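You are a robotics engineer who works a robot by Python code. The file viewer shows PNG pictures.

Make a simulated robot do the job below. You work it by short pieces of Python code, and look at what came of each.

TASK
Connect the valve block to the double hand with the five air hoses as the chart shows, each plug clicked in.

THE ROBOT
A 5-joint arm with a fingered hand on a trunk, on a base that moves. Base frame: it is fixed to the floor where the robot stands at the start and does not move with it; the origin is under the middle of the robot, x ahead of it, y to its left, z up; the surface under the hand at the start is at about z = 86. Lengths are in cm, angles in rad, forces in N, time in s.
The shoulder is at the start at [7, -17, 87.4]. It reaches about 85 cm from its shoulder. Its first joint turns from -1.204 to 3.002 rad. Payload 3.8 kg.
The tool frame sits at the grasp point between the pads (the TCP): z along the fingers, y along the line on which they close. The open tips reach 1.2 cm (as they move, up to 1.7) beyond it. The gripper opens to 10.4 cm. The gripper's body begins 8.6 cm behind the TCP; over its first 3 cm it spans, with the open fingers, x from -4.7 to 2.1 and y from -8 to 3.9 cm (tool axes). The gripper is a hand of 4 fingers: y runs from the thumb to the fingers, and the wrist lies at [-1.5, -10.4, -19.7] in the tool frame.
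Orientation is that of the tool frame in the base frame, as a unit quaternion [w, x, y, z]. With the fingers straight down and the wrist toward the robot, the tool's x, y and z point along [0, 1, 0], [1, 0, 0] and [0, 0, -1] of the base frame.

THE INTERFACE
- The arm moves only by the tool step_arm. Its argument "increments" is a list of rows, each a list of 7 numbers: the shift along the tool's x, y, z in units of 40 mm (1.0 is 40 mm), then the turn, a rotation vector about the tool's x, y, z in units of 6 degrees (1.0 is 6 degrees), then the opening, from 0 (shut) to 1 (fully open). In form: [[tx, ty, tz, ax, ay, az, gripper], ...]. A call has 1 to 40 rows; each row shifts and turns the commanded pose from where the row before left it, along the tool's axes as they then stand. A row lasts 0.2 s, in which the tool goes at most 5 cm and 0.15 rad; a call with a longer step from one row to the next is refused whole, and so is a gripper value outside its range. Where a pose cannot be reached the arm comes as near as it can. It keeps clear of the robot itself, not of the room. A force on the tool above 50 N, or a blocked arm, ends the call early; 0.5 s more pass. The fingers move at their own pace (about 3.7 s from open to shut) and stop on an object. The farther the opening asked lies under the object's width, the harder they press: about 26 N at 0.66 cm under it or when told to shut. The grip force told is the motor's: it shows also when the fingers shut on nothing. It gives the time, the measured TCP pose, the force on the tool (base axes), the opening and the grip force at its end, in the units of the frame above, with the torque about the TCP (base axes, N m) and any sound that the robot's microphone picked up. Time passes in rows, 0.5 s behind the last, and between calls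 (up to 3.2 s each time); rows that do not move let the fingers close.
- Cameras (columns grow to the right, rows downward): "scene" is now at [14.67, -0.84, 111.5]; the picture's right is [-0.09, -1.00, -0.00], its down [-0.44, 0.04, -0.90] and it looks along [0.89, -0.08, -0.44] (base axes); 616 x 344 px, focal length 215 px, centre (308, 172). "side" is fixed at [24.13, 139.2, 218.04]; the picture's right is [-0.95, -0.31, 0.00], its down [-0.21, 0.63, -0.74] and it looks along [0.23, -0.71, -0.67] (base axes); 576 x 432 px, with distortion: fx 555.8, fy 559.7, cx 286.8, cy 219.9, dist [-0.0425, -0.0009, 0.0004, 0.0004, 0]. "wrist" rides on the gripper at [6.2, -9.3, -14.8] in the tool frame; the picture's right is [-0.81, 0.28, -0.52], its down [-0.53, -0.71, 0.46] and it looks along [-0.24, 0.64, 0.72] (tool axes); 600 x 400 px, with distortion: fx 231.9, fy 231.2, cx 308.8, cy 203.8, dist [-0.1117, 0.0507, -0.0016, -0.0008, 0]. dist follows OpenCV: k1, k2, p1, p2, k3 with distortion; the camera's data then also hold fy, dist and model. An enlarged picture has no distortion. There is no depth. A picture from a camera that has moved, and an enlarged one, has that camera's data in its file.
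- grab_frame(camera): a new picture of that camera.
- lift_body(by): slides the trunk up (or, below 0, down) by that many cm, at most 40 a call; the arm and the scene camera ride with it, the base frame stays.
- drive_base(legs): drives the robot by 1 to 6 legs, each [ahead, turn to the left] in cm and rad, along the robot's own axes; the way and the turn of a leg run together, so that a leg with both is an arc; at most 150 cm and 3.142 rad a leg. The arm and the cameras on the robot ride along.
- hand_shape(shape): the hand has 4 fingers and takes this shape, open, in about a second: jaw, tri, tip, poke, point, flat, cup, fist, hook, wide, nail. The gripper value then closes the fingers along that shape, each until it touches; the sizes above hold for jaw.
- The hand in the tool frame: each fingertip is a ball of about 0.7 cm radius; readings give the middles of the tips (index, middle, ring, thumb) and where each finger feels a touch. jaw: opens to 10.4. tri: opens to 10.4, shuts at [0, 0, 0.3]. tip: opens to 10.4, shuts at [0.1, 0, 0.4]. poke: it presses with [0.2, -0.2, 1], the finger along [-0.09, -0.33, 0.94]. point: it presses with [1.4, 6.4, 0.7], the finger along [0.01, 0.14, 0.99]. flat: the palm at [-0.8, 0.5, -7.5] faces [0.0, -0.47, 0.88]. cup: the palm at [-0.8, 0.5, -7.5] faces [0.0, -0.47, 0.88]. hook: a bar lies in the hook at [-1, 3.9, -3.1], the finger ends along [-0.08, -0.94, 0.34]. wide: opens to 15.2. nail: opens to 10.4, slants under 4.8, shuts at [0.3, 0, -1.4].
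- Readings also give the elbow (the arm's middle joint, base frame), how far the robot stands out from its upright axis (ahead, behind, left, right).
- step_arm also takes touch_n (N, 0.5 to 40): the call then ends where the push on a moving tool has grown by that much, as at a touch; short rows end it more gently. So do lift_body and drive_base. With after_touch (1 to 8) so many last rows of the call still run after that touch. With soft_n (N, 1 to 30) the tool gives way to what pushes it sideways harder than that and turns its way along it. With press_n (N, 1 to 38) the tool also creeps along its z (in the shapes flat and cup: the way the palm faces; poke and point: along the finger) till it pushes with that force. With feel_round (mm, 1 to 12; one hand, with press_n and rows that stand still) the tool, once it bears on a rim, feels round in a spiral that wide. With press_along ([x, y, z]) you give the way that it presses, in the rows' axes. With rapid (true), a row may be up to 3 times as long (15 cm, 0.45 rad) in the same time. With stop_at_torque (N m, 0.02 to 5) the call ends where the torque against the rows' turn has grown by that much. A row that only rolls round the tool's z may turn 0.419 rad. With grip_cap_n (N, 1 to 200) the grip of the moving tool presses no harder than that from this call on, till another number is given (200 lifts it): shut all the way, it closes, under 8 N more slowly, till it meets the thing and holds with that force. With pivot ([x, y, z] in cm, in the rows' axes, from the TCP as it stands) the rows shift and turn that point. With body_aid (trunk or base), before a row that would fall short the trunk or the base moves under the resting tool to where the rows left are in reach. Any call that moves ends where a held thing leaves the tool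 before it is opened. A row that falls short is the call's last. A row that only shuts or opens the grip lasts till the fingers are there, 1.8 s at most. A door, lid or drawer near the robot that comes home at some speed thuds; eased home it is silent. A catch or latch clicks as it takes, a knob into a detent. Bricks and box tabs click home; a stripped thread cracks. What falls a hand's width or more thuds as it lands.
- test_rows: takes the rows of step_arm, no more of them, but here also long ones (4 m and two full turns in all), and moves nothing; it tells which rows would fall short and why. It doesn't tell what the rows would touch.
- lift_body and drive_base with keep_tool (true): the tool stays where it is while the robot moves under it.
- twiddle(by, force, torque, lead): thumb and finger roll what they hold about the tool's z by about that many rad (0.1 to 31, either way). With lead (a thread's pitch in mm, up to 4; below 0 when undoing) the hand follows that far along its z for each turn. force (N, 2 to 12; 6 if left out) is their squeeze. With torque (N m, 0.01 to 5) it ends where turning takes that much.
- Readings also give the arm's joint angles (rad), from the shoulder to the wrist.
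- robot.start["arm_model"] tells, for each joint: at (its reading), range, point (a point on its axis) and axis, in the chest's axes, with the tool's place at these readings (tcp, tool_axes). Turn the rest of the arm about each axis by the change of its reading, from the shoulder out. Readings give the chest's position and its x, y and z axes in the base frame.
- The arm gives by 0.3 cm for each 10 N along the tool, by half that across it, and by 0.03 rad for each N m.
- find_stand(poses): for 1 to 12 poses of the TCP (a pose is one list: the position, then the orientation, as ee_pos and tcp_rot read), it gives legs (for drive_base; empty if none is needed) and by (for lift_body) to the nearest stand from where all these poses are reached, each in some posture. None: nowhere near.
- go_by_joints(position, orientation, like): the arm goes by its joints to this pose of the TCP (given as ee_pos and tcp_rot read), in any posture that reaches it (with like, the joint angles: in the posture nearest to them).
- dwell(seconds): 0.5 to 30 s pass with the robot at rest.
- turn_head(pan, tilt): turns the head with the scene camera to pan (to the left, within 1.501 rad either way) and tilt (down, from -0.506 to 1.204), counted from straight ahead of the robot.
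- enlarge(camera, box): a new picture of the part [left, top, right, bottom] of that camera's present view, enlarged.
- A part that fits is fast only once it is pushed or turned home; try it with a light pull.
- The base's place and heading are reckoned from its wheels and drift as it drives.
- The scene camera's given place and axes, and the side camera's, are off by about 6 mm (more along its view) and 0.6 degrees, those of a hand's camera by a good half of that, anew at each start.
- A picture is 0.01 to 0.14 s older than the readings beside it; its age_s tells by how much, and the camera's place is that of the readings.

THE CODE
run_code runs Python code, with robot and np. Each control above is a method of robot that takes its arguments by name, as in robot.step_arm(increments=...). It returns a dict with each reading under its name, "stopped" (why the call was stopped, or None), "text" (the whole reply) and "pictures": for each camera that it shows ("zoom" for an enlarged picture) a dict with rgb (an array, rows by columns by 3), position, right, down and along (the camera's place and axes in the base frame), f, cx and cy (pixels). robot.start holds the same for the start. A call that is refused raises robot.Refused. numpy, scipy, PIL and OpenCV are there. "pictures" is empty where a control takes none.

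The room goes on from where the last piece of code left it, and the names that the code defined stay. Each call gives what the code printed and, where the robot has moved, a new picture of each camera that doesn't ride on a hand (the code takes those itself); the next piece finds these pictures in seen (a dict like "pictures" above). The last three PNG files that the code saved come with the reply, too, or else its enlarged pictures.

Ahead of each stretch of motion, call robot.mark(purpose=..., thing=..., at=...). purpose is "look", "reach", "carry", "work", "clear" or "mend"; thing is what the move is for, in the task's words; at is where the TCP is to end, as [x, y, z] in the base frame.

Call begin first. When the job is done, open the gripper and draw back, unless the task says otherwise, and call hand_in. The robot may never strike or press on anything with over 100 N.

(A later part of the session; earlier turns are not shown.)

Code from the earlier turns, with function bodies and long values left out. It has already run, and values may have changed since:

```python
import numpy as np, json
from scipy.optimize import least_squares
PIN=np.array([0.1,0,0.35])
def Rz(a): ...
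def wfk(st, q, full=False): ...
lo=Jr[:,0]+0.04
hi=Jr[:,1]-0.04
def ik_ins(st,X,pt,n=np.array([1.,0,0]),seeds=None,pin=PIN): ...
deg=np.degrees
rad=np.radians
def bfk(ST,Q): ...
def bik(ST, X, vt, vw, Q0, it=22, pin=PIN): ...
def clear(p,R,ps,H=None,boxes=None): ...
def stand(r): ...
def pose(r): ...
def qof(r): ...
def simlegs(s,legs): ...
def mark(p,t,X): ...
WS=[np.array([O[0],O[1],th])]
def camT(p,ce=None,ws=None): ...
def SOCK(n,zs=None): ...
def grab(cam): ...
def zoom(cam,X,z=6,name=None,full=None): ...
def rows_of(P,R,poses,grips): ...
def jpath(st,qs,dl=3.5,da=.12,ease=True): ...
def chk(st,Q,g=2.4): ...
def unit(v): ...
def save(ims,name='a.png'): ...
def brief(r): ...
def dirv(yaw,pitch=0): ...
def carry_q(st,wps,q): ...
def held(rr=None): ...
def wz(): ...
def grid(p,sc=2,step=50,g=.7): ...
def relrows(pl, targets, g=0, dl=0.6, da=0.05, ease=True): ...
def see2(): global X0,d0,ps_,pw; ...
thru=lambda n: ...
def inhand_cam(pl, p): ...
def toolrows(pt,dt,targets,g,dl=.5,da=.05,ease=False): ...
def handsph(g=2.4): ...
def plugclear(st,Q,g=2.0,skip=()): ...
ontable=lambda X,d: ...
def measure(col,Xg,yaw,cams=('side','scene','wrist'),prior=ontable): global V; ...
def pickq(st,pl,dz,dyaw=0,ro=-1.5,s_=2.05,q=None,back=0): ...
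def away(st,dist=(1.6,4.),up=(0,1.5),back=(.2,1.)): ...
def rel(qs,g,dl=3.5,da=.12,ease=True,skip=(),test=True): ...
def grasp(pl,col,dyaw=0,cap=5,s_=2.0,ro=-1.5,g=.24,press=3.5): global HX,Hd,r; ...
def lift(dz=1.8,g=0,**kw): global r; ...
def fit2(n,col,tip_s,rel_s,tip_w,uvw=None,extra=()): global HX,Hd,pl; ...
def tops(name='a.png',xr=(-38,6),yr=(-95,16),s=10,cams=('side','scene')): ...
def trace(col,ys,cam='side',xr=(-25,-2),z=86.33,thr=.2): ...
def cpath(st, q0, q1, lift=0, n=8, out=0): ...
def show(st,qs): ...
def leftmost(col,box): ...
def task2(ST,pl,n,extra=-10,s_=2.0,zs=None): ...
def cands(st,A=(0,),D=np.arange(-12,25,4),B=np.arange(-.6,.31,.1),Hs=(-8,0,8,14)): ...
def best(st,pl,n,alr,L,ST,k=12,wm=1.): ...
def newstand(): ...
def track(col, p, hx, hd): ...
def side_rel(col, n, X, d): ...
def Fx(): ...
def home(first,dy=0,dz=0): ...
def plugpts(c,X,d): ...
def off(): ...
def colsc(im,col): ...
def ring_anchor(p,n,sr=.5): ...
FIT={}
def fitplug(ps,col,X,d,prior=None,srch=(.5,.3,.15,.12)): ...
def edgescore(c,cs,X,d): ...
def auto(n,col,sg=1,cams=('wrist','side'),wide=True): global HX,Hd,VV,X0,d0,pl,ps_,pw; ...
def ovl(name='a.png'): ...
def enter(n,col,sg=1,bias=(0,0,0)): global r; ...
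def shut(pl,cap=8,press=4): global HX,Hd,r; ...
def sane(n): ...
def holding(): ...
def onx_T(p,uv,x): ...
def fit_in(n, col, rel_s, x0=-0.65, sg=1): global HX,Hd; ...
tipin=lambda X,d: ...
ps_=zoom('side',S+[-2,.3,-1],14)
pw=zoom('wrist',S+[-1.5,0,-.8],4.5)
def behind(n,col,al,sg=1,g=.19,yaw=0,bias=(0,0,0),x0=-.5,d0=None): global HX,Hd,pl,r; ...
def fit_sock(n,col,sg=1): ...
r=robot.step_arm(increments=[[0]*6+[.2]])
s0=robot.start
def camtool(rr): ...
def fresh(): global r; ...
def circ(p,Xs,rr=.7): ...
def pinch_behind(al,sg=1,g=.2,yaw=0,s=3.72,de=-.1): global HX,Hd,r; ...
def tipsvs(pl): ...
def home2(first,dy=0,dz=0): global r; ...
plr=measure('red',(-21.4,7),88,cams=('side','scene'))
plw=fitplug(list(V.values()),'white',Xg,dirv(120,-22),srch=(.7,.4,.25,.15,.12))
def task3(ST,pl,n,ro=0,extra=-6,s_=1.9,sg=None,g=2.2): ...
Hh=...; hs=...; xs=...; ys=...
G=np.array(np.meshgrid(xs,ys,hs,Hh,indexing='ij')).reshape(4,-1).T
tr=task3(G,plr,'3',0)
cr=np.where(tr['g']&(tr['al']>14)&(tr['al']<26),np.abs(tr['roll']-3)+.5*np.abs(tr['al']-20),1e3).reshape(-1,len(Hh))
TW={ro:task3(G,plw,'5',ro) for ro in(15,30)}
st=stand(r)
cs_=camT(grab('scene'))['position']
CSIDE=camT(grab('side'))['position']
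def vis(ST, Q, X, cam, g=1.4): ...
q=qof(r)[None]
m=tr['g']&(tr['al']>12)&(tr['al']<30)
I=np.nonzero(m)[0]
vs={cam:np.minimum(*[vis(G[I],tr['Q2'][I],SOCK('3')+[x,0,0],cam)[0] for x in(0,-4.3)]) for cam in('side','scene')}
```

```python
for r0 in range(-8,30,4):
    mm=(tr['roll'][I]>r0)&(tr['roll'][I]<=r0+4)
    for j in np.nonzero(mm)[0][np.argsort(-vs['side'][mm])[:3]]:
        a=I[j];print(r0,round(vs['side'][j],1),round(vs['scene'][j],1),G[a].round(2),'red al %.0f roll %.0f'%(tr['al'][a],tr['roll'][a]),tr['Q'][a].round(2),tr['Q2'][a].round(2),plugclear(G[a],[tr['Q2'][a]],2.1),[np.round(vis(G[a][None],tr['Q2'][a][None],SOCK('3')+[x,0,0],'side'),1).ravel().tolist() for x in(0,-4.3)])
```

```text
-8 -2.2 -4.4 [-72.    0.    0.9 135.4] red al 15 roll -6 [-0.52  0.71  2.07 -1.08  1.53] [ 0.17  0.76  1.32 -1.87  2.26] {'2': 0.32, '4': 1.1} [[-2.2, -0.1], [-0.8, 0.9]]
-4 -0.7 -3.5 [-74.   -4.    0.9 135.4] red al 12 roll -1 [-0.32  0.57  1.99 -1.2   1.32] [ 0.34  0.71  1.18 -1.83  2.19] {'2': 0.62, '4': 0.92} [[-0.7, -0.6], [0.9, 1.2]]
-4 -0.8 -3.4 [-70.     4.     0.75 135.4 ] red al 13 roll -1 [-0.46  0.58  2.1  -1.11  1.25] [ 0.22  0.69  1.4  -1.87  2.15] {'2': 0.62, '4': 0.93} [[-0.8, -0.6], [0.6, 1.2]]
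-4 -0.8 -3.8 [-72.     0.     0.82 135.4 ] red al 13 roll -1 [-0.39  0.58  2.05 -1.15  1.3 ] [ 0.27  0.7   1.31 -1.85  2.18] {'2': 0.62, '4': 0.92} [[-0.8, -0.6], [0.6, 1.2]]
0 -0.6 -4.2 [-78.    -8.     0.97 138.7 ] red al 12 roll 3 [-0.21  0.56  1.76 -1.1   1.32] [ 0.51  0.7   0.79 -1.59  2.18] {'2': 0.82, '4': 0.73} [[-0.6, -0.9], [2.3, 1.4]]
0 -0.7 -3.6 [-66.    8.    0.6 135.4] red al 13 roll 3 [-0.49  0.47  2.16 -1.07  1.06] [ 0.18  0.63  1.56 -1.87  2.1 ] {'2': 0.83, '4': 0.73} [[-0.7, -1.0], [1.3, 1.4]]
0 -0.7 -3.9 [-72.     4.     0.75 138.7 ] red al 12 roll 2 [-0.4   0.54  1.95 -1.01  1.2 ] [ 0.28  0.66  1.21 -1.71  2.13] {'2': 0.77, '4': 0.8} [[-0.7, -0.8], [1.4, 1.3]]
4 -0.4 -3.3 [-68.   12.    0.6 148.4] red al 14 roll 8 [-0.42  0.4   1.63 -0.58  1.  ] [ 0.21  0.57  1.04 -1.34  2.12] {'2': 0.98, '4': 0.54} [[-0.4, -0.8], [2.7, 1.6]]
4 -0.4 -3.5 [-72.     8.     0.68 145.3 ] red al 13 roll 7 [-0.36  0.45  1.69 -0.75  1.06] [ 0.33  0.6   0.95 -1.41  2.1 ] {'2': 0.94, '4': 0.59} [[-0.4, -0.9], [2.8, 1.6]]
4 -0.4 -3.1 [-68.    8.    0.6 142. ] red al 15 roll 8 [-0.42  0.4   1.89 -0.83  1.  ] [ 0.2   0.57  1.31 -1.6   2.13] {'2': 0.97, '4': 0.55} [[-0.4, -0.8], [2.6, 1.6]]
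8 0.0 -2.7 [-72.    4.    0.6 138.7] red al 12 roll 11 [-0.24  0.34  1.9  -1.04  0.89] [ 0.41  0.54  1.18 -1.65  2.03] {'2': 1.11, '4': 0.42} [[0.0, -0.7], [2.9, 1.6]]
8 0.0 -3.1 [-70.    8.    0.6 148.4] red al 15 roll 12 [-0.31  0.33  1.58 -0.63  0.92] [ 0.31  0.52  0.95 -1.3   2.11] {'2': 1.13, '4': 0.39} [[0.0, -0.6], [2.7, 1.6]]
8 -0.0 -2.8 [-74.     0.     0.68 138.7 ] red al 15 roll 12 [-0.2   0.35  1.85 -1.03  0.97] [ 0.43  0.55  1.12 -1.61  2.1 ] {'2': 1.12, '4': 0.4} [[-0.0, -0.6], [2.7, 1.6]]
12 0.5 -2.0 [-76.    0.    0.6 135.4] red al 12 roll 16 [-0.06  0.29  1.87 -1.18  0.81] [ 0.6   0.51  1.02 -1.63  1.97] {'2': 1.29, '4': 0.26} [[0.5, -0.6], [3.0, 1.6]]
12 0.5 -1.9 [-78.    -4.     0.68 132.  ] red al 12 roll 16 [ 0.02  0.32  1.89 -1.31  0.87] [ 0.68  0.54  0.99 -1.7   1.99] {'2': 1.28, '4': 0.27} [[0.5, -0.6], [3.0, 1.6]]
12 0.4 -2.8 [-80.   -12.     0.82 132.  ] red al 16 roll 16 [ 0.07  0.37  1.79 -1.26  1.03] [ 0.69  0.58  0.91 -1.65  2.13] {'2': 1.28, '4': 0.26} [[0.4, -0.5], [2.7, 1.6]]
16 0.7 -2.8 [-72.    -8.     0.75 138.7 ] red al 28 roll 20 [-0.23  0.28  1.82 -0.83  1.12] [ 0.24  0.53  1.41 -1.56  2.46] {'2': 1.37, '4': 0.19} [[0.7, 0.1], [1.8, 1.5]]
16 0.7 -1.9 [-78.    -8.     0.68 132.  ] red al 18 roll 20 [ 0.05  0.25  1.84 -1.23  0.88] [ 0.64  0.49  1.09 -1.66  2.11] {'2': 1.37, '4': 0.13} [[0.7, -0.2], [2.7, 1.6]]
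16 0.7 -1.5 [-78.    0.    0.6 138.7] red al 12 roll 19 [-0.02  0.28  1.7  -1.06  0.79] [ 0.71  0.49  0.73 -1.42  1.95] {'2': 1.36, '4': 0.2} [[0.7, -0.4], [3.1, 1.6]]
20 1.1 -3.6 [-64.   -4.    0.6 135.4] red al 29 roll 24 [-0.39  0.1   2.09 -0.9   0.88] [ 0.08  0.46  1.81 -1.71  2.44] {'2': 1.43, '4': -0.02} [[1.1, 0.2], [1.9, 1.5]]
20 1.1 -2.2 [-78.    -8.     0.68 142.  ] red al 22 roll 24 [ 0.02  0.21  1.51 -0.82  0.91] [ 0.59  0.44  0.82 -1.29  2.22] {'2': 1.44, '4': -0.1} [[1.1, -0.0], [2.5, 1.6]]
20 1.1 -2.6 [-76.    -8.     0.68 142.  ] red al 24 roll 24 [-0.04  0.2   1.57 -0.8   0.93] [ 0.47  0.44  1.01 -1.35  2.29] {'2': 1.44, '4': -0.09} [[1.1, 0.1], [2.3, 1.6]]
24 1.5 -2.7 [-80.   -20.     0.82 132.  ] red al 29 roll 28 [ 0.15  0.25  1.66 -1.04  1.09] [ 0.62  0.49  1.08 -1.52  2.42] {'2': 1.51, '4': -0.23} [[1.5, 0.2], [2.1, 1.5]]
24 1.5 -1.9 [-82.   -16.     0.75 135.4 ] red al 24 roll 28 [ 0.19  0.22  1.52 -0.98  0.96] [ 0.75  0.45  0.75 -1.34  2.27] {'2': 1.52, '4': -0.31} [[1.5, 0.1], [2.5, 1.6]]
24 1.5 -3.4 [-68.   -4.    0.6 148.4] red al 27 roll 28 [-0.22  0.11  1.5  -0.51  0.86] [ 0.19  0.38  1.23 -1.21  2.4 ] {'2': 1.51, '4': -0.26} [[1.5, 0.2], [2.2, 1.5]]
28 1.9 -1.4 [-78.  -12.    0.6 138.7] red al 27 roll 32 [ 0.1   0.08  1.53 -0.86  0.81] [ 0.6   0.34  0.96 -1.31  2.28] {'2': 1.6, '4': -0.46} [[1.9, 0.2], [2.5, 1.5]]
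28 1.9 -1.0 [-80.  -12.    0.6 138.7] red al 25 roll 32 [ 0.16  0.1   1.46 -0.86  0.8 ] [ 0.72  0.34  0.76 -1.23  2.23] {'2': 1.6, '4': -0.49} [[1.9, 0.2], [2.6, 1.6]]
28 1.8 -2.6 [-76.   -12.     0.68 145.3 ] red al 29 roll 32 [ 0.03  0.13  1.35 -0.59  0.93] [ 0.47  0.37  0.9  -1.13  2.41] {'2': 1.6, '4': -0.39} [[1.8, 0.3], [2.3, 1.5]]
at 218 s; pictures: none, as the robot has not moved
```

```python
xs,ys,hs,Hh=np.arange(-86,-63,2.),np.arange(-52,5,4.),np.arange(.6,1.5,.075),np.array([129,135.4,142,148.4])
G=np.array(np.meshgrid(xs,ys,hs,Hh,indexing='ij')).reshape(4,-1).T;print(len(G))
lo[2]=.65
tr=task3(G,plr,'3',0);TW={ro:task3(G,plw,'5',ro) for ro in(10,25)}
lo[2]=.3
def lst(t,m,k=2):
    for y in ys:
        mm=m&(G[:,1]==y)
        for i in np.nonzero(mm)[0][np.argsort((np.abs(t['roll']-14)+np.abs(t['al']-21))[mm])[:k]]:print('  ',G[i].round(2),'al %.0f roll %.0f'%(t['al'][i],t['roll'][i]),t['Q'][i].round(2),t['Q2'][i].round(2))
print('red');lst(tr,tr['g']&(tr['al']>14)&(tr['al']<27)&(tr['roll']>6)&(tr['roll']<20))
for ro,t in TW.items():
    print('white',ro);lst(t,t['g']&(t['al']>12)&(t['al']<29)&(t['roll']>6)&(t['roll']<32))
```

```text
8640
red
   [-80.  -32.    1.2 129. ] al 23 roll 16 [ 0.19  0.52  1.63 -1.27  1.41] [ 0.72  0.71  0.81 -1.66  2.44]
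   [-80.   -28.     1.12 129.  ] al 22 roll 15 [ 0.16  0.49  1.69 -1.29  1.34] [ 0.7   0.69  0.88 -1.7   2.38]
   [-80.   -24.     1.05 129.  ] al 20 roll 15 [ 0.14  0.46  1.75 -1.32  1.26] [ 0.69  0.67  0.93 -1.73  2.32]
   [-80.   -24.     1.12 135.4 ] al 25 roll 13 [-0.    0.52  1.61 -1.03  1.46] [ 0.56  0.69  0.84 -1.54  2.47]
   [-78.   -20.     0.97 129.  ] al 22 roll 14 [ 0.06  0.42  1.86 -1.31  1.24] [ 0.58  0.64  1.15 -1.81  2.34]
   [-80.   -20.     1.05 135.4 ] al 21 roll 12 [ 0.    0.49  1.66 -1.1   1.34] [ 0.59  0.67  0.83 -1.56  2.35]
   [-76.  -16.    0.9 129. ] al 23 roll 14 [-0.01  0.39  1.97 -1.3   1.2 ] [ 0.49  0.62  1.32 -1.86  2.33]
   [-78.  -16.    0.9 129. ] al 19 roll 14 [ 0.06  0.39  1.9  -1.35  1.14] [ 0.6   0.62  1.14 -1.82  2.24]
   [-76.   -12.     0.82 129.  ] al 19 roll 13 [-0.01  0.36  1.99 -1.35  1.09] [ 0.53  0.6   1.29 -1.87  2.22]
   [-78.   -12.     0.82 135.4 ] al 21 roll 16 [-0.03  0.35  1.76 -1.08  1.11] [ 0.53  0.56  1.07 -1.6   2.28]
   [-78.    -8.     0.82 142.  ] al 21 roll 15 [-0.1   0.37  1.58 -0.84  1.14] [ 0.49  0.57  0.86 -1.38  2.28]
   [-76.    -8.     0.75 135.4 ] al 20 roll 16 [-0.08  0.32  1.84 -1.09  1.03] [ 0.47  0.54  1.18 -1.65  2.23]
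   [-74.    -4.     0.75 142.  ] al 22 roll 14 [-0.22  0.34  1.71 -0.81  1.1 ] [ 0.32  0.55  1.14 -1.48  2.31]
   [-72.    -4.     0.68 135.4 ] al 21 roll 15 [-0.2   0.28  1.96 -1.07  0.98] [ 0.35  0.53  1.4  -1.73  2.23]
   [-74.     0.     0.75 148.4 ] al 21 roll 14 [-0.23  0.36  1.46 -0.56  1.11] [ 0.33  0.55  0.87 -1.21  2.3 ]
   [-70.     0.     0.68 142.  ] al 22 roll 14 [-0.33  0.32  1.81 -0.78  1.04] [ 0.2   0.54  1.34 -1.54  2.31]
   [-70.     4.     0.68 148.4 ] al 21 roll 13 [-0.33  0.34  1.56 -0.54  1.05] [ 0.2   0.54  1.08 -1.29  2.29]
   [-66.    4.    0.6 142. ] al 21 roll 13 [-0.43  0.29  1.89 -0.76  0.97] [ 0.11  0.53  1.49 -1.58  2.28]
white 10
   [-76.  -52.    1.2 129. ] al 28 roll 30 [-0.29  0.52  2.11 -1.08  0.95] [ 0.75  0.57  0.89 -1.59  2.66]
   [-78.  -48.    1.2 129. ] al 25 roll 24 [-0.4   0.68  2.14 -1.06  1.09] [ 0.78  0.62  0.8  -1.61  2.54]
   [-78.   -48.     1.12 129.  ] al 23 roll 28 [-0.29  0.52  2.12 -1.11  0.85] [ 0.84  0.55  0.77 -1.57  2.51]
   [-78.   -44.     1.12 129.  ] al 24 roll 23 [-0.44  0.67  2.18 -1.04  1.03] [ 0.75  0.6   0.89 -1.66  2.49]
   [-78.   -44.     1.05 129.  ] al 21 roll 27 [-0.32  0.5   2.16 -1.11  0.77] [ 0.81  0.52  0.85 -1.63  2.44]
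   [-78.   -40.     1.05 129.  ] al 22 roll 22 [-0.48  0.67  2.21 -1.02  0.96] [ 0.73  0.57  0.96 -1.7   2.42]
   [-80.   -40.     1.05 129.  ] al 18 roll 23 [-0.43  0.67  2.18 -1.07  0.92] [ 0.86  0.58  0.72 -1.61  2.33]
   [-78.   -36.     0.97 129.  ] al 20 roll 21 [-0.51  0.67  2.24 -1.    0.9 ] [ 0.72  0.55  0.99 -1.73  2.35]
   [-76.   -36.     0.97 129.  ] al 24 roll 22 [-0.57  0.67  2.27 -0.94  0.95] [ 0.61  0.54  1.19 -1.79  2.44]
   [-76.  -32.    0.9 129. ] al 21 roll 21 [-0.6   0.69  2.29 -0.92  0.9 ] [ 0.62  0.52  1.2  -1.81  2.35]
   [-78.  -32.    0.9 135.4] al 20 roll 23 [-0.53  0.55  2.04 -0.74  0.75] [ 0.66  0.49  0.91 -1.54  2.35]
   [-76.   -28.     0.82 129.  ] al 19 roll 21 [-0.64  0.73  2.3  -0.89  0.86] [ 0.63  0.5   1.21 -1.82  2.27]
   [-76.   -28.     0.82 135.4 ] al 20 roll 22 [-0.6   0.55  2.08 -0.7   0.69] [ 0.58  0.46  1.08 -1.62  2.32]
   [-76.   -24.     0.82 142.  ] al 21 roll 21 [-0.63  0.53  1.82 -0.4   0.69] [ 0.5   0.48  0.94 -1.41  2.35]
   [-72.   -24.     0.75 135.4 ] al 21 roll 22 [-0.71  0.54  2.14 -0.62  0.65] [ 0.43  0.44  1.35 -1.72  2.34]
   [-78.   -20.     0.82 142.  ] al 23 roll 19 [-0.69  0.67  1.75 -0.27  0.85] [ 0.5   0.53  0.88 -1.35  2.34]
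   [-72.   -20.     0.75 142.  ] al 22 roll 21 [-0.72  0.51  1.87 -0.34  0.63] [ 0.35  0.45  1.21 -1.51  2.36]
   [-76.   -16.     0.75 142.  ] al 22 roll 18 [-0.73  0.68  1.77 -0.23  0.79] [ 0.44  0.51  1.   -1.41  2.28]
   [-76.   -16.     0.82 148.4 ] al 22 roll 18 [-0.65  0.55  1.48 -0.03  0.72] [ 0.44  0.53  0.72 -1.16  2.35]
   [-72.   -12.     0.75 148.4 ] al 21 roll 16 [-0.72  0.54  1.51  0.02  0.65] [ 0.28  0.51  1.   -1.28  2.35]
   [-74.   -12.     0.75 148.4 ] al 20 roll 16 [-0.69  0.55  1.49 -0.01  0.65] [ 0.39  0.51  0.83 -1.23  2.28]
   [-74.    -8.     0.75 148.4 ] al 22 roll 14 [-0.73  0.62  1.41  0.13  0.74] [ 0.32  0.56  0.87 -1.21  2.3 ]
   [-68.    -8.     0.68 148.4 ] al 20 roll 16 [-0.79  0.53  1.52  0.08  0.58] [ 0.17  0.5   1.19 -1.35  2.32]
   [-74.   -4.    0.6 142. ] al 21 roll 14 [-0.83  0.83  1.65  0.03  0.83] [ 0.37  0.54  1.09 -1.4   2.15]
   [-70.    -4.     0.68 148.4 ] al 21 roll 12 [-0.79  0.61  1.42  0.19  0.67] [ 0.19  0.55  1.08 -1.29  2.29]
   [-76.    0.    0.6 142. ] al 22 roll 12 [-0.83  0.9   1.51  0.17  0.91] [ 0.41  0.59  0.96 -1.3   2.11]
   [-64.    0.    0.6 148.4] al 20 roll 12 [-0.87  0.59  1.41  0.29  0.59] [ 0.01  0.54  1.33 -1.36  2.31]
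   [-78.    4.    0.6 142. ] al 20 roll 11 [-0.81  0.94  1.37  0.29  0.94] [ 0.51  0.63  0.73 -1.19  2.02]
   [-64.    4.    0.6 148.4] al 21 roll 9 [-0.88  0.64  1.29  0.43  0.65] [-0.03  0.6   1.31 -1.32  2.33]
white 25
   [-80.   -36.     0.82 129.  ] al 22 roll 32 [-0.44  0.49  2.1  -0.61  0.58] [ 0.83  0.41  0.88 -1.55  2.34]
   [-78.   -36.     0.82 129.  ] al 24 roll 32 [-0.48  0.47  2.14 -0.59  0.57] [ 0.74  0.4   1.05 -1.62  2.39]
   [-78.   -32.     0.75 129.  ] al 20 roll 30 [-0.51  0.47  2.16 -0.59  0.5 ] [ 0.77  0.37  1.02 -1.65  2.28]
   [-76.   -32.     0.75 129.  ] al 22 roll 30 [-0.55  0.44  2.19 -0.57  0.49] [ 0.69  0.37  1.18 -1.71  2.32]
   [-80.   -28.     0.75 135.4 ] al 21 roll 28 [-0.53  0.53  1.89 -0.29  0.57] [ 0.76  0.41  0.79 -1.41  2.26]
   [-76.   -28.     0.75 142.  ] al 21 roll 29 [-0.53  0.34  1.7  -0.11  0.37] [ 0.61  0.37  0.83 -1.32  2.32]
   [-72.   -24.     0.75 148.4 ] al 21 roll 27 [-0.55  0.28  1.44  0.18  0.32] [ 0.44  0.37  0.89 -1.23  2.38]
   [-78.   -24.     0.75 142.  ] al 22 roll 26 [-0.56  0.47  1.64 -0.01  0.52] [ 0.62  0.42  0.78 -1.28  2.3 ]
   [-74.   -20.     0.75 148.4 ] al 22 roll 24 [-0.56  0.39  1.37  0.26  0.43] [ 0.46  0.42  0.81 -1.18  2.35]
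   [-72.   -20.     0.68 142.  ] al 21 roll 25 [-0.69  0.43  1.72  0.05  0.42] [ 0.4   0.39  1.18 -1.47  2.31]
   [-78.   -16.     0.68 142.  ] al 21 roll 23 [-0.63  0.59  1.58  0.13  0.59] [ 0.59  0.45  0.82 -1.29  2.2 ]
   [-76.   -16.     0.75 148.4 ] al 22 roll 22 [-0.57  0.47  1.28  0.36  0.52] [ 0.49  0.47  0.69 -1.11  2.31]
   [-70.   -12.     0.68 148.4 ] al 21 roll 20 [-0.67  0.44  1.34  0.42  0.43] [ 0.27  0.45  1.09 -1.3   2.31]
   [-72.   -12.     0.68 148.4 ] al 20 roll 20 [-0.64  0.46  1.32  0.4   0.44] [ 0.36  0.45  0.95 -1.26  2.27]
   [-72.    -8.     0.68 148.4 ] al 22 roll 17 [-0.66  0.52  1.22  0.52  0.52] [ 0.3   0.5   0.98 -1.24  2.28]
   [-74.    -8.     0.68 148.4 ] al 20 roll 17 [-0.63  0.54  1.2   0.5   0.52] [ 0.4   0.5   0.82 -1.18  2.22]
   [-74.    -4.     0.68 148.4 ] al 21 roll 14 [-0.63  0.58  1.09  0.63  0.58] [ 0.35  0.55  0.83 -1.16  2.22]
   [-72.    -4.     0.68 148.4 ] al 23 roll 14 [-0.67  0.57  1.1   0.65  0.57] [ 0.25  0.55  0.99 -1.21  2.29]
   [-64.    0.    0.6 148.4] al 21 roll 12 [-0.77  0.53  1.12  0.75  0.47] [ 0.    0.55  1.34 -1.35  2.33]
   [-66.    0.    0.6 148.4] al 21 roll 12 [-0.74  0.54  1.11  0.73  0.49] [ 0.08  0.54  1.25 -1.33  2.28]
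   [-78.    4.    0.6 142. ] al 24 roll 11 [-0.69  0.83  1.08  0.74  0.8 ] [ 0.45  0.63  0.81 -1.17  2.09]
   [-64.    4.    0.6 148.4] al 21 roll 9 [-0.75  0.56  0.96  0.89  0.51] [-0.03  0.6   1.31 -1.32  2.33]
at 218 s; pictures: none, as the robot has not moved
```

```python
st=stand(r);tg=np.array([-77.5,-12,.83,135.4])
lo[2]=.6
for pl_,n,ro,h in((plr,'3',0,135.4),(plw,'5',10,148.4),(plw,'5',10,145),(plw,'5',20,148.4)):
    t=task3(np.r_[tg[:3],h][None],pl_,n,ro);print(n,t['g'],t['al'],t['roll'],t['Q'],t['Q2'])
lo[2]=.3
so=least_squares(lambda v:(simlegs(st,[[5,v[0]],[v[1],0],[5,v[2]]])-tg[:3])*[1,1,30],[.6,28,-1]);legs=[[5,so.x[0]],[so.x[1],0],[5,so.x[2]]];print(legs,so.cost)
qh=pickq(tg,plr,6,ro=.5,s_=1.9,q=np.array([-.03,.35,1.76,-1.08,1.11]))
qa=away(st);rows=rel(qa+cpath(st,qa[-1],qh,lift=3,n=4),.22,skip=('4',))
Q=jpath(st,[qof(r)]+qa+cpath(st,qa[-1],qh,lift=3,n=4));print(np.array([wfk(st,q)[0] for q in Q]).round(1))
```

```text
3 [ True] [21.82] [16.142] [[-0.045  0.352  1.776 -1.068  1.125]] [[ 0.498  0.567  1.109 -1.616  2.297]]
5 [False] [23.177] [15.625] [[-0.678  0.631  1.376  0.101  0.818]] [[ 0.452  0.577  0.621 -1.079  2.326]]
5 [ True] [29.196] [15.572] [[-0.765  0.74   1.459  0.151  0.992]] [[ 0.3    0.611  0.936 -1.211  2.456]]
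5 [ True] [28.465] [17.89] [[-0.626  0.597  1.163  0.466  0.778]] [[ 0.361  0.58   0.737 -1.05   2.44 ]]
[[5, np.float64(0.7043492914669869)], [np.float64(27.97488122500221), 0], [5, np.float64(-1.0882137007013448)]] 2.6425665735667925e-23
  pick [-21.442   5.239  92.807] [ 0.017  0.376  1.942 -1.34   1.076] c=0.000 alpha=18 [6.06, 8.57, 14.42] {}
21 rows; clear [3.42, 3.73, 6.91] {} every row is in reach
[[ -4.3 -14.5  92.6]
 [ -4.8 -15.4  94.9]
 [ -5.3 -14.9  97.6]
 [ -6.1 -14.1  98.5]
 [ -7.  -14.   98.6]
 [ -8.1 -14.2  98.3]
 [ -9.2 -14.4  98. ]
 [-10.3 -14.4  97.9]
 [-11.3 -14.2  97.9]
 [-12.2 -13.9  98. ]
 [-13.1 -13.6  98. ]
 [-13.9 -13.4  97.9]
 [-14.8 -13.2  97.7]
 [-15.9 -13.   97.4]
 [-17.1 -12.6  97. ]
 [-18.2 -12.3  96.5]
 [-19.3 -12.1  95.7]
 [-20.5 -11.9  94.8]
 [-21.8 -11.5  93.9]
 [-22.8 -11.2  93.3]
 [-23.3 -11.1  93.1]]
at 218 s; pictures: scene, side
```

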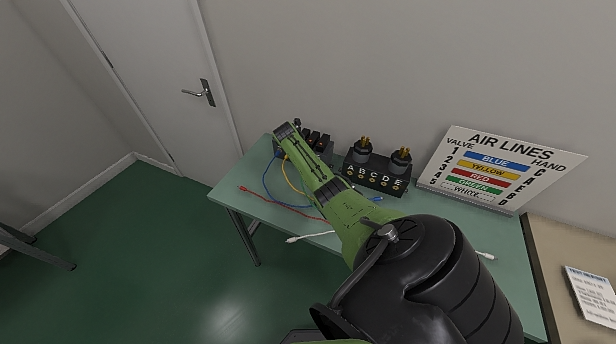

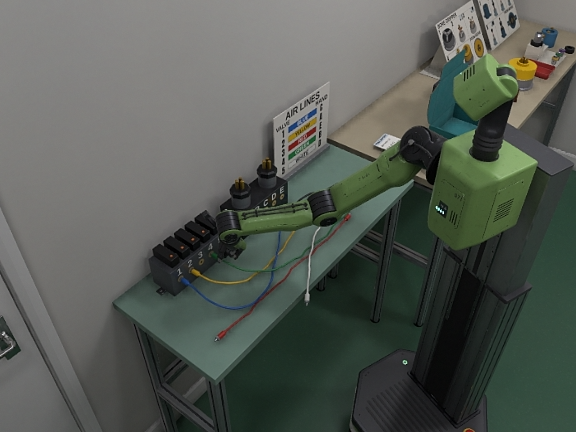

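```python
tg=np.array([-77,-12,.815,135.4])
so=least_squares(lambda v:(simlegs(st,[[5,v[0]],[v[1],0],[5,v[2]]])-tg[:3])*[1,1,30],[.6,28,-1]);legs=[[5,float(so.x[0])],[float(so.x[1]),0],[5,float(so.x[2])]]
qh=pickq(tg,plr,7,ro=.5,s_=1.9,q=np.array([-.03,.35,1.76,-1.08,1.11]))
rows=rel(qa+cpath(st,qa[-1],qh,lift=2,n=4),.22,skip=('4',))
mark('clear','green air hose plug',wfk(st,qh)[0])
r=robot.step_arm(increments=[[0]*6+[.22]]+rows);brief(r)
mark('reach','red air hose plug',wfk(tg,qh)[0])
r=robot.drive_base(legs=legs);brief(r);print(stand(r))
```

```text
pick [-21.442   5.239  93.807] [ 0.024  0.358  1.976 -1.365  1.06 ] c=0.000 alpha=18 [7.05, 9.56, 15.34] {}
21 rows; clear [3.42, 3.73, 6.91] {} every row is in reach
stop  | pinch [-24.681 -10.185  93.929] q [ 0.026  0.356  1.983 -1.374  1.054] h 135.29 F [0.  0.2 0.3] gap 2.43 grip 0.1 {}
stop  | pinch [-20.534   2.966  93.969] q [ 0.024  0.36   1.983 -1.37   1.058] h 135.4 F [-0.4  0.6  0.7] gap 2.43 grip 0.0 {}
[-76.726 -11.907   0.773 135.4  ]
at 231 s; pictures: scene, side
```

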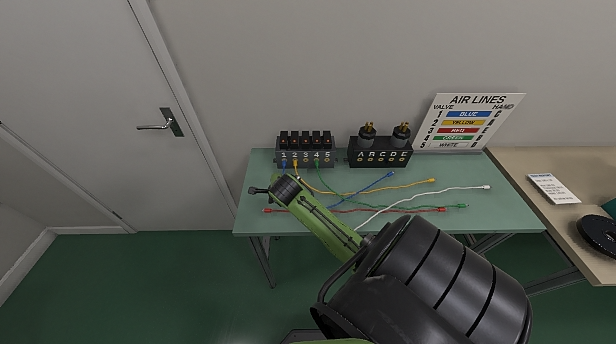

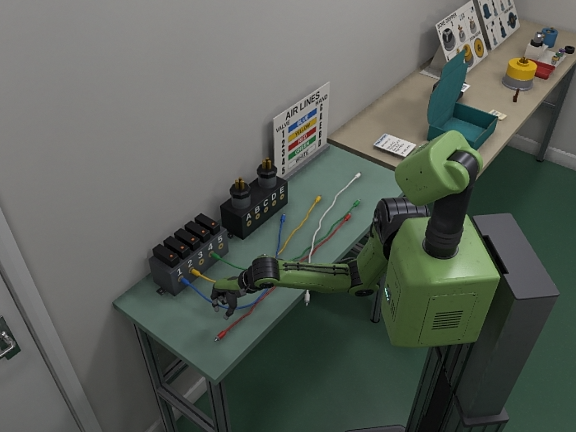

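```python
fresh(); newstand()
pl=measure('red',plr[0],88.4)
st=stand(r);lo[2]=.55;t=task3(st[None],pl,'3',0);lo[2]=.3;print(t['g'],t['al'],t['roll'],t['Q'],t['Q2'],plugclear(st,t['Q2'],2.1))
```

```text
settled by [-0.01   0.031 -0.011]
cost 45.0 227 ZS 91.6 W [90.598 40.669 -0.343]
stand [-76.709 -11.421   0.775 135.4  ] [('scene', '12345'), ('scene', 'ABCDE')]
plug [-21.499   7.23   86.972] yaw 88.5 pitch -0.0 inliers [29, 4, 37] of [33, 15, 37]
[ True] [23.516] [19.206] [[-0.041  0.29   1.789 -1.046  1.058]] [[ 0.479  0.525  1.178 -1.602  2.31 ]] {'2': 1.36, '4': 0.19}
at 231 s; pictures: a.png
```

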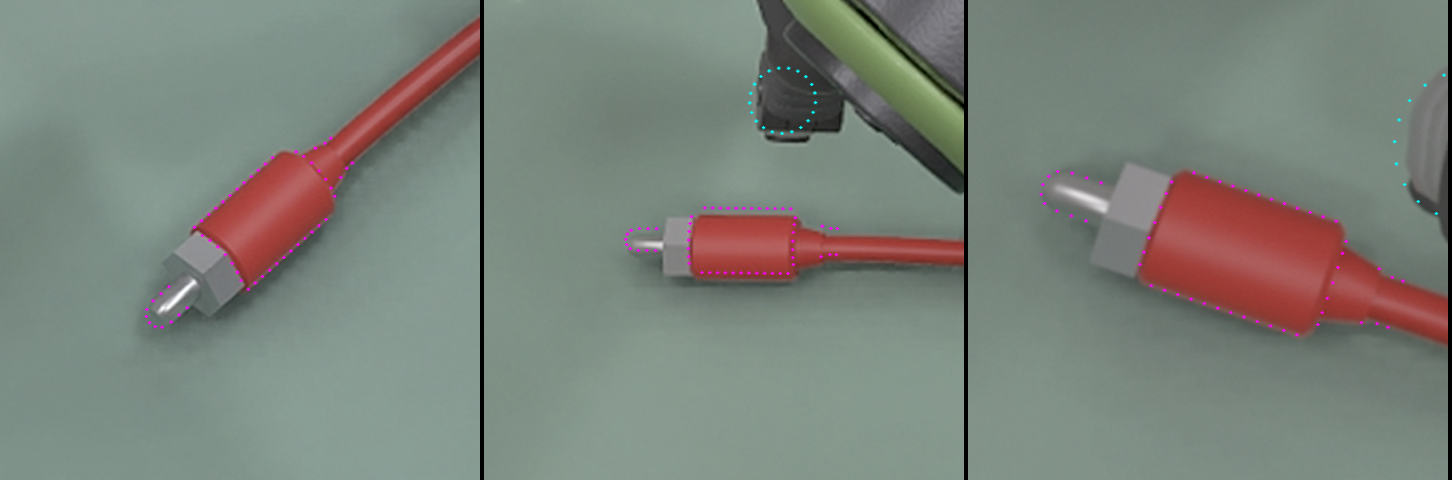

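```python
P,R=pose(r);T_=[P+R@np.array(r['fingertips'][i]) for i in(0,3)];print(r['fingertips'])
a_=zoom('wrist',P+R@PIN,4.5);b_=zoom('side',P+R@PIN,16)
save([circ(a_,T_)]);save([circ(b_,T_)],'b.png')
lo[2]=.55
for ro in(-3,0,3):
    for dy in(-4,0,4):
        t=task3(st[None],(pl[0],dirv(88.5+dy)),'3',ro);print(ro,dy,t['g'],t['al'],t['roll'],t['Q2'],plugclear(st,t['Q2'],2.1))
lo[2]=.3
```

```text
[[0.0, 1.83, 0.39], [-0.94, -0.26, -4.7], [-2.48, -0.65, -5.53], [0.04, -1.88, 0.24]]
wrist [666.382 235.578] 72.65521049307905
wrist [553.278 574.386] 83.60100641461798
side [449.085 347.163] 76.38126140235507
side [728.427 554.215] 77.31887104242021
-3 -4 [ True] [24.615] [19.653] [[ 0.465  0.526  1.196 -1.593  2.33 ]] {'2': 1.36, '4': 0.18}
-3 0 [ True] [18.787] [17.609] [[ 0.541  0.52   1.097 -1.637  2.227]] {'2': 1.34, '4': 0.22}
-3 4 [ True] [14.35] [16.584] [[ 0.603  0.517  1.007 -1.66   2.153]] {'2': 1.31, '4': 0.25}
0 -4 [ True] [31.449] [23.124] [[ 0.381  0.534  1.29  -1.523  2.462]] {'2': 1.42, '4': 0.06}
0 0 [ True] [23.528] [19.211] [[ 0.479  0.525  1.179 -1.602  2.311]] {'2': 1.36, '4': 0.19}
0 4 [ True] [18.051] [17.407] [[ 0.551  0.519  1.083 -1.641  2.215]] {'2': 1.34, '4': 0.23}
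3 -4 [ True] [41.123] [30.37] [[ 0.272  0.548  1.389 -1.394  2.679]] {'2': 1.55, '4': -0.16}
3 0 [ True] [29.048] [21.764] [[ 0.41   0.531  1.26  -1.55   2.414]] {'2': 1.39, '4': 0.1}
3 4 [ True] [22.147] [18.689] [[ 0.497  0.523  1.156 -1.613  2.286]] {'2': 1.35, '4': 0.2}
at 231 s; pictures: a.png, b.png
```

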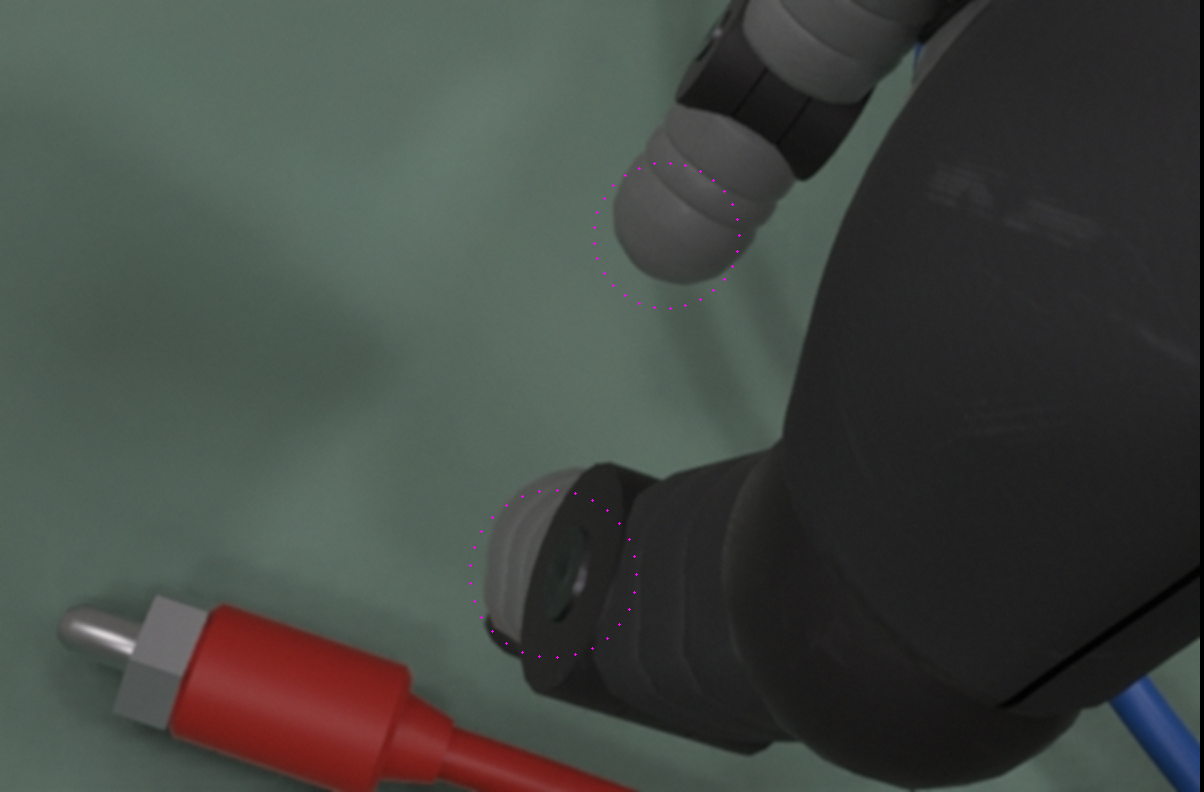

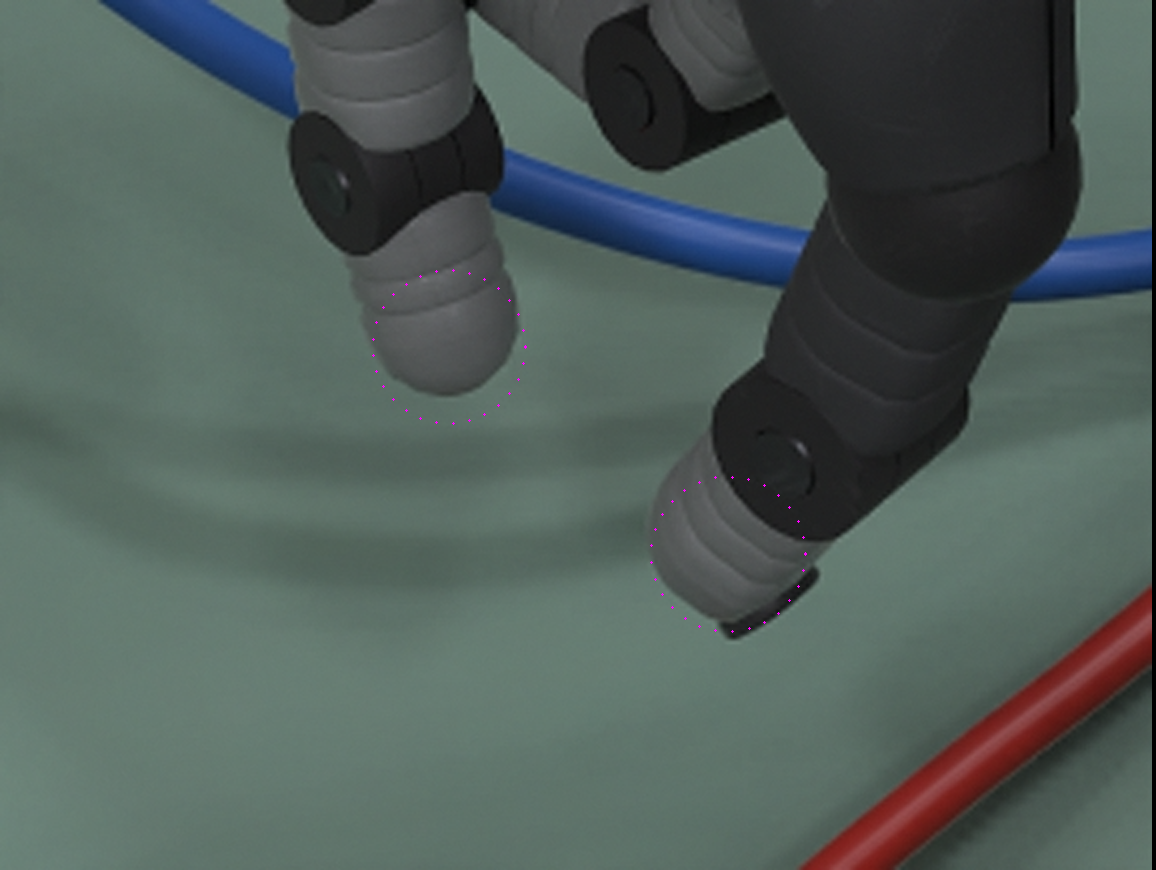

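```python
pl=measure('red',pl[0],88.5,cams=('wrist',))
qg=pickq(st,pl,0,4,ro=.5,s_=1.9,q=qof(r));P,R=wfk(st,qg);Hd=R.T@pl[1];HX=R.T@(pl[0]-P);print(HX,Hd)
S=SOCK('3');WP=[((-19,6.5,91.5),82),((-14.5,4,94),62),((-9.5,-1.5,95.2),36),((-5.8,-7.2,94.4),10),((-3.8,-9,92.4),-4),(S+[-2.3,-.1,.1],-6)]
qs=carry_q(st,WP,qg);Q=jpath(st,[qg]+qs,2.5,.12);print(len(Q),chk(st,Q[2:],1.4),plugclear(st,Q,1.4))
save([grid(zoom('side',[-21,-11,86.5],8),1),grid(zoom('scene',[-21,-11,86.5],6),1)])
```

```text
plug [-21.428   7.243  86.78 ] yaw 88.5 pitch -0.0 inliers [35] of [37]
  pick [-21.479   5.344  86.781] [-0.013  0.28   1.776 -1.088  0.945] c=0.000 alpha=19 [0.03, 2.53, 8.25] {}
[1.892 0.133 0.967] [0.943 0.07  0.325]
   ((-19, 6.5, 91.5), 82) [ 0.053  0.334  1.861 -1.279  1.05 ] c=0.000 roll 0 [4.77, 7.25, 12.96]
   ((-14.5, 4, 94), 62) [ 0.183  0.394  1.802 -1.522  1.347] c=0.000 roll 7 [7.12, 9.41, 15.11]
   ((-9.5, -1.5, 95.2), 36) [ 0.272  0.48   1.691 -1.693  1.725] c=0.000 roll 11 [8.22, 8.41, 12.52]
   ((-5.8, -7.2, 94.4), 10) [ 0.351  0.527  1.508 -1.781  2.089] c=0.000 roll 14 [6.49, 6.52, 10.48]
   ((-3.8, -9, 92.4), -4) [ 0.424  0.517  1.321 -1.749  2.288] c=0.000 roll 17 [4.99, 5.34, 8.7]
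   (array([-2.3  , -9.1  , 91.705]), -6) [ 0.472  0.514  1.217 -1.693  2.305] c=0.000 roll 18 [3.51, 3.96, 7.19]
18 [3.51, 3.96, 7.19] {'2': 1.91, '4': 1.06}
at 231 s; pictures: a.png
```

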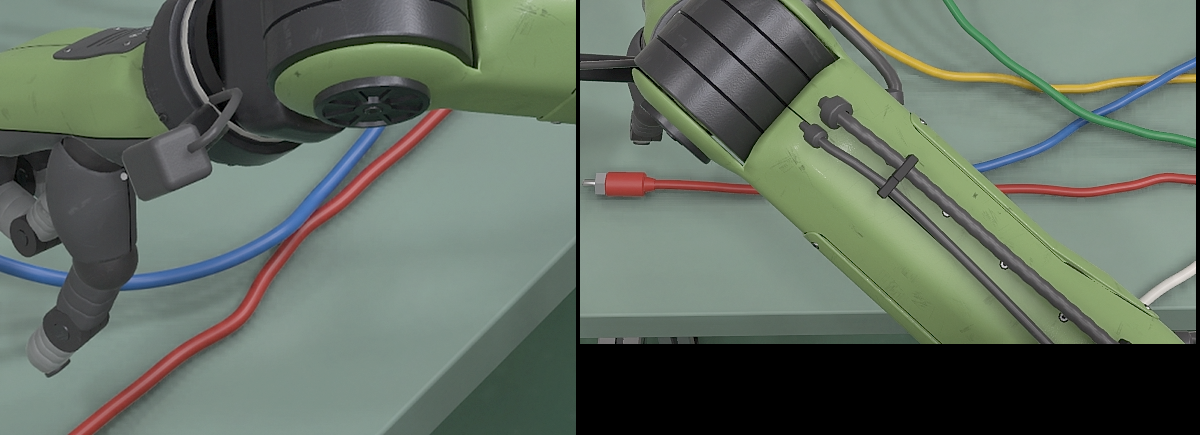

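```python
_ra=ring_anchor if '_ra' not in globals() else _ra
ELAST={}
def ring_anchor(p,n,sr=.5):
    p0=p['position'].copy();e=_ra(p,n,sr);key=(p['cam'],n,len(WS))
    if e is not None and key in ELAST and p['cam']=='wrist' and unit(SOCK(n)-camT(p)['position'])[0]<.1:e=None;p['position']=p0
    if e is None and key in ELAST:
        e=ELAST[key];w=WS[0 if p['cam']=='side' else p['k']];p['position']=p0+Rz(w[2])@e;print('anchor kept',e)
    elif e is not None:ELAST[key]=e
    return e
def nm(n):return ('valve ' if n in '12345' else 'hand socket ')+n
def near(n,sg=1,x=-.45):
    global r
    dd=dirv(.5*sg,.5);S=SOCK(n)
    rows,end=relrows(pl,[(S+[x,0,0]-dd,dd)],dl=.45,da=.045,ease=False)
    r=robot.step_arm(increments=rows,touch_n=4);fresh();brief(r)
def feed(n,col,sg=1,bias=(0,0,0),tn=6,xs=(-.2,0,.2,.4,.6,.8,1.0)):
    global r
    dd=dirv(0,0);S=SOCK(n)+np.array(bias);st=stand(r);q=qof(r);P,R=wfk(st,q);hx=R.T@(pl[0]-P);hd=R.T@pl[1];Q=[]
    x0=min((pl[0]+pl[1])[0]+.1,-.3)
    for x_ in(x0,)+tuple(xs):
        q,c=ik_ins(st,S+[x_,0,0]-dd,hd,dd,[q],pin=hx);Q.append(q);assert c<.02
    Q=[(qof(r)+Q[0])/2]+Q
    mark('work',col+' air hose plug into '+nm(n),wfk(st,Q[-1])[0])
    r=robot.step_arm(increments=rows_of(P,R,[wfk(st,q) for q in Q],[0]*len(Q)),touch_n=tn,grip_cap_n=12);fresh();brief(r)
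def carry_in(n,col,WP,sg=1,cams=('wrist','side'),dl=2.5):
    global r
    st=stand(r);qs=carry_q(st,WP,qof(r));rows=rel(qs,0,dl=dl,da=.12,test=False)
    mark('carry',col+' air hose plug to '+nm(n),wfk(st,qs[-1])[0])
    r=robot.step_arm(increments=rows);fresh();brief(r)
    if not holding():print('NOT HOLDING');see2();return
    ok=auto(n,col,sg,cams);ovl('a.png')
    if not(ok and sane(n)):print('check the fit');return
    near(n,sg)
    if not holding():print('stopped on the way');see2();return
    ok=auto(n,col,sg,cams,wide=False);ovl('b.png');t=pl[0]+pl[1]-SOCK(n)
    if not(ok and np.linalg.norm(t[1:])<.45 and -.85<t[0]<-.05 and pl[1][0]>.993):print('check the second fit');return
    feed(n,col,sg)
    X0,d0=held();global ps_,pw
    ps_=zoom(cams[1],X0-[.5,0,0],16 if cams[1]=='side' else 12);pw=zoom('wrist',X0-[.3,0,0],5.5);save([grid(p,1) for p in(ps_,pw)],'c.png')
st=stand(r);q1=pickq(st,pl,1.7,4,ro=.5,s_=1.9,q=qof(r));mark('reach','red air hose plug',wfk(st,qg)[0])
r=robot.step_arm(increments=rel([q1],.24,dl=2,test=False));fresh();brief(r)
pl=measure('red',pl[0],88.5,cams=('wrist',));print(FIT['n'])
assert FIT['n'][0]>18 and np.linalg.norm(pl[0]-plr[0])<.5
if grasp(pl,'red',4,cap=8,s_=1.9,ro=.5,g=.24,press=4) and holding() and r['finger_gap']>.9:
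    mark('carry','red air hose plug to valve 3',SOCK('3')+[-4,0,0])
    lift(1.8)
    if holding() and r['finger_gap']>.9:carry_in('3','red',WP)
```

```text
pick [-21.479   5.344  88.481] [-0.001  0.287  1.827 -1.161  0.937] c=0.000 alpha=18 [1.73, 4.24, 10.05] {}
5 rows; clear [1.73, 4.24, 10.05] {} 
settled by [-0.065 -0.064  0.018]
stop  | pinch [-21.535   5.109  88.366] q [-0.006  0.289  1.83  -1.16   0.943] h 135.4 F [-0.2  0.2 -0.7] gap 2.63 grip 0.0 {}
plug [-21.442   6.996  86.78 ] yaw 88.4 pitch -0.0 inliers [23] of [23]
[23]
  pick [-21.495   5.096  87.082] [-0.015  0.287  1.789 -1.105  0.947] c=0.000 alpha=19 [0.33, 2.84, 8.59] {}
3 rows; clear [0.33, 2.84, 8.59] {} 
stop  | pinch [-21.44    5.208  86.99 ] q [-0.01   0.283  1.784 -1.103  0.944] h 135.4 F [-0.7 -0.5 -0.9] gap 2.63 grip 0.1 {}
stop  | pinch [-21.462   5.211  86.961] q [-0.009  0.283  1.778 -1.096  0.944] h 135.41 F [-0.2 -1.2  6.3] gap 2.64 grip 0.2 {'mean force': [-0.4, -0.3, 3.36], 'touch': [None, None, None, [-0.65, -2.19, 1.12]]}
stop  | pinch [-21.427   5.202  86.961] q [-0.01   0.284  1.78  -1.098  0.946] h 135.35 F [-0.6  0.7  3.6] gap 1.07 grip 8.6 {'mean force': [-0.63, 0.54, 2.82], 'touch': [[0.08, 0.7, 0.36], None, None, [-0.11, -0.91, 0.51]]}
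[[0.06, 1.17, 0.43], [-0.76, -0.31, -5.42], [-2.51, -0.72, -6.22], [-0.04, -1.4, 0.29]]
stop  | pinch [-21.349   4.995  88.5  ] q [-0.014  0.297  1.834 -1.14   0.949] h 135.35 F [-0.3 -0.6 -0.4] gap 1.08 grip 3.3 {'touch': [[0.12, 0.64, 0.51], None, None, [-0.1, -0.81, 0.45]]}
[[0.1, 1.17, 0.44], [-0.79, -0.31, -5.61], [-2.53, -0.6, -6.32], [0.02, -1.4, 0.27]]
   ((-19, 6.5, 91.5), 82) [ 0.064  0.332  1.856 -1.286  1.043] c=0.000 roll 0 [4.89, 7.37, 13.1]
   ((-14.5, 4, 94), 62) [ 0.194  0.394  1.793 -1.525  1.339] c=0.000 roll 7 [7.23, 9.52, 14.98]
   ((-9.5, -1.5, 95.2), 36) [ 0.283  0.481  1.68  -1.694  1.717] c=0.000 roll 11 [8.32, 8.24, 12.38]
   ((-5.8, -7.2, 94.4), 10) [ 0.361  0.529  1.497 -1.781  2.08 ] c=0.000 roll 14 [6.32, 6.34, 10.34]
   ((-3.8, -9, 92.4), -4) [ 0.433  0.52   1.31  -1.749  2.279] c=0.000 roll 17 [4.85, 5.19, 8.55]
   (array([-2.3  , -9.1  , 91.705]), -6) [ 0.481  0.517  1.206 -1.692  2.296] c=0.000 roll 18 [3.38, 3.81, 7.04]
18 rows; clear [2.4, 3.8, 7.04] {'2': 2.06, '4': 1.03} 
settled by [-0.032  0.074 -0.021]
stop stopped in row 7: the held thing left the tool; the commanded pose is now the measured one | pinch [-14.404   1.906  94.395] q [ 0.218  0.405  1.775 -1.565  1.401] h 135.38 F [-0.4 -0.5  0.3] gap 0.32 grip 0.1 {}
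NOT HOLDING
[-13.549   3.439  94.288] [ 0.533  0.846 -0.002]
at 239 s; pictures: scene, side, a.png
```

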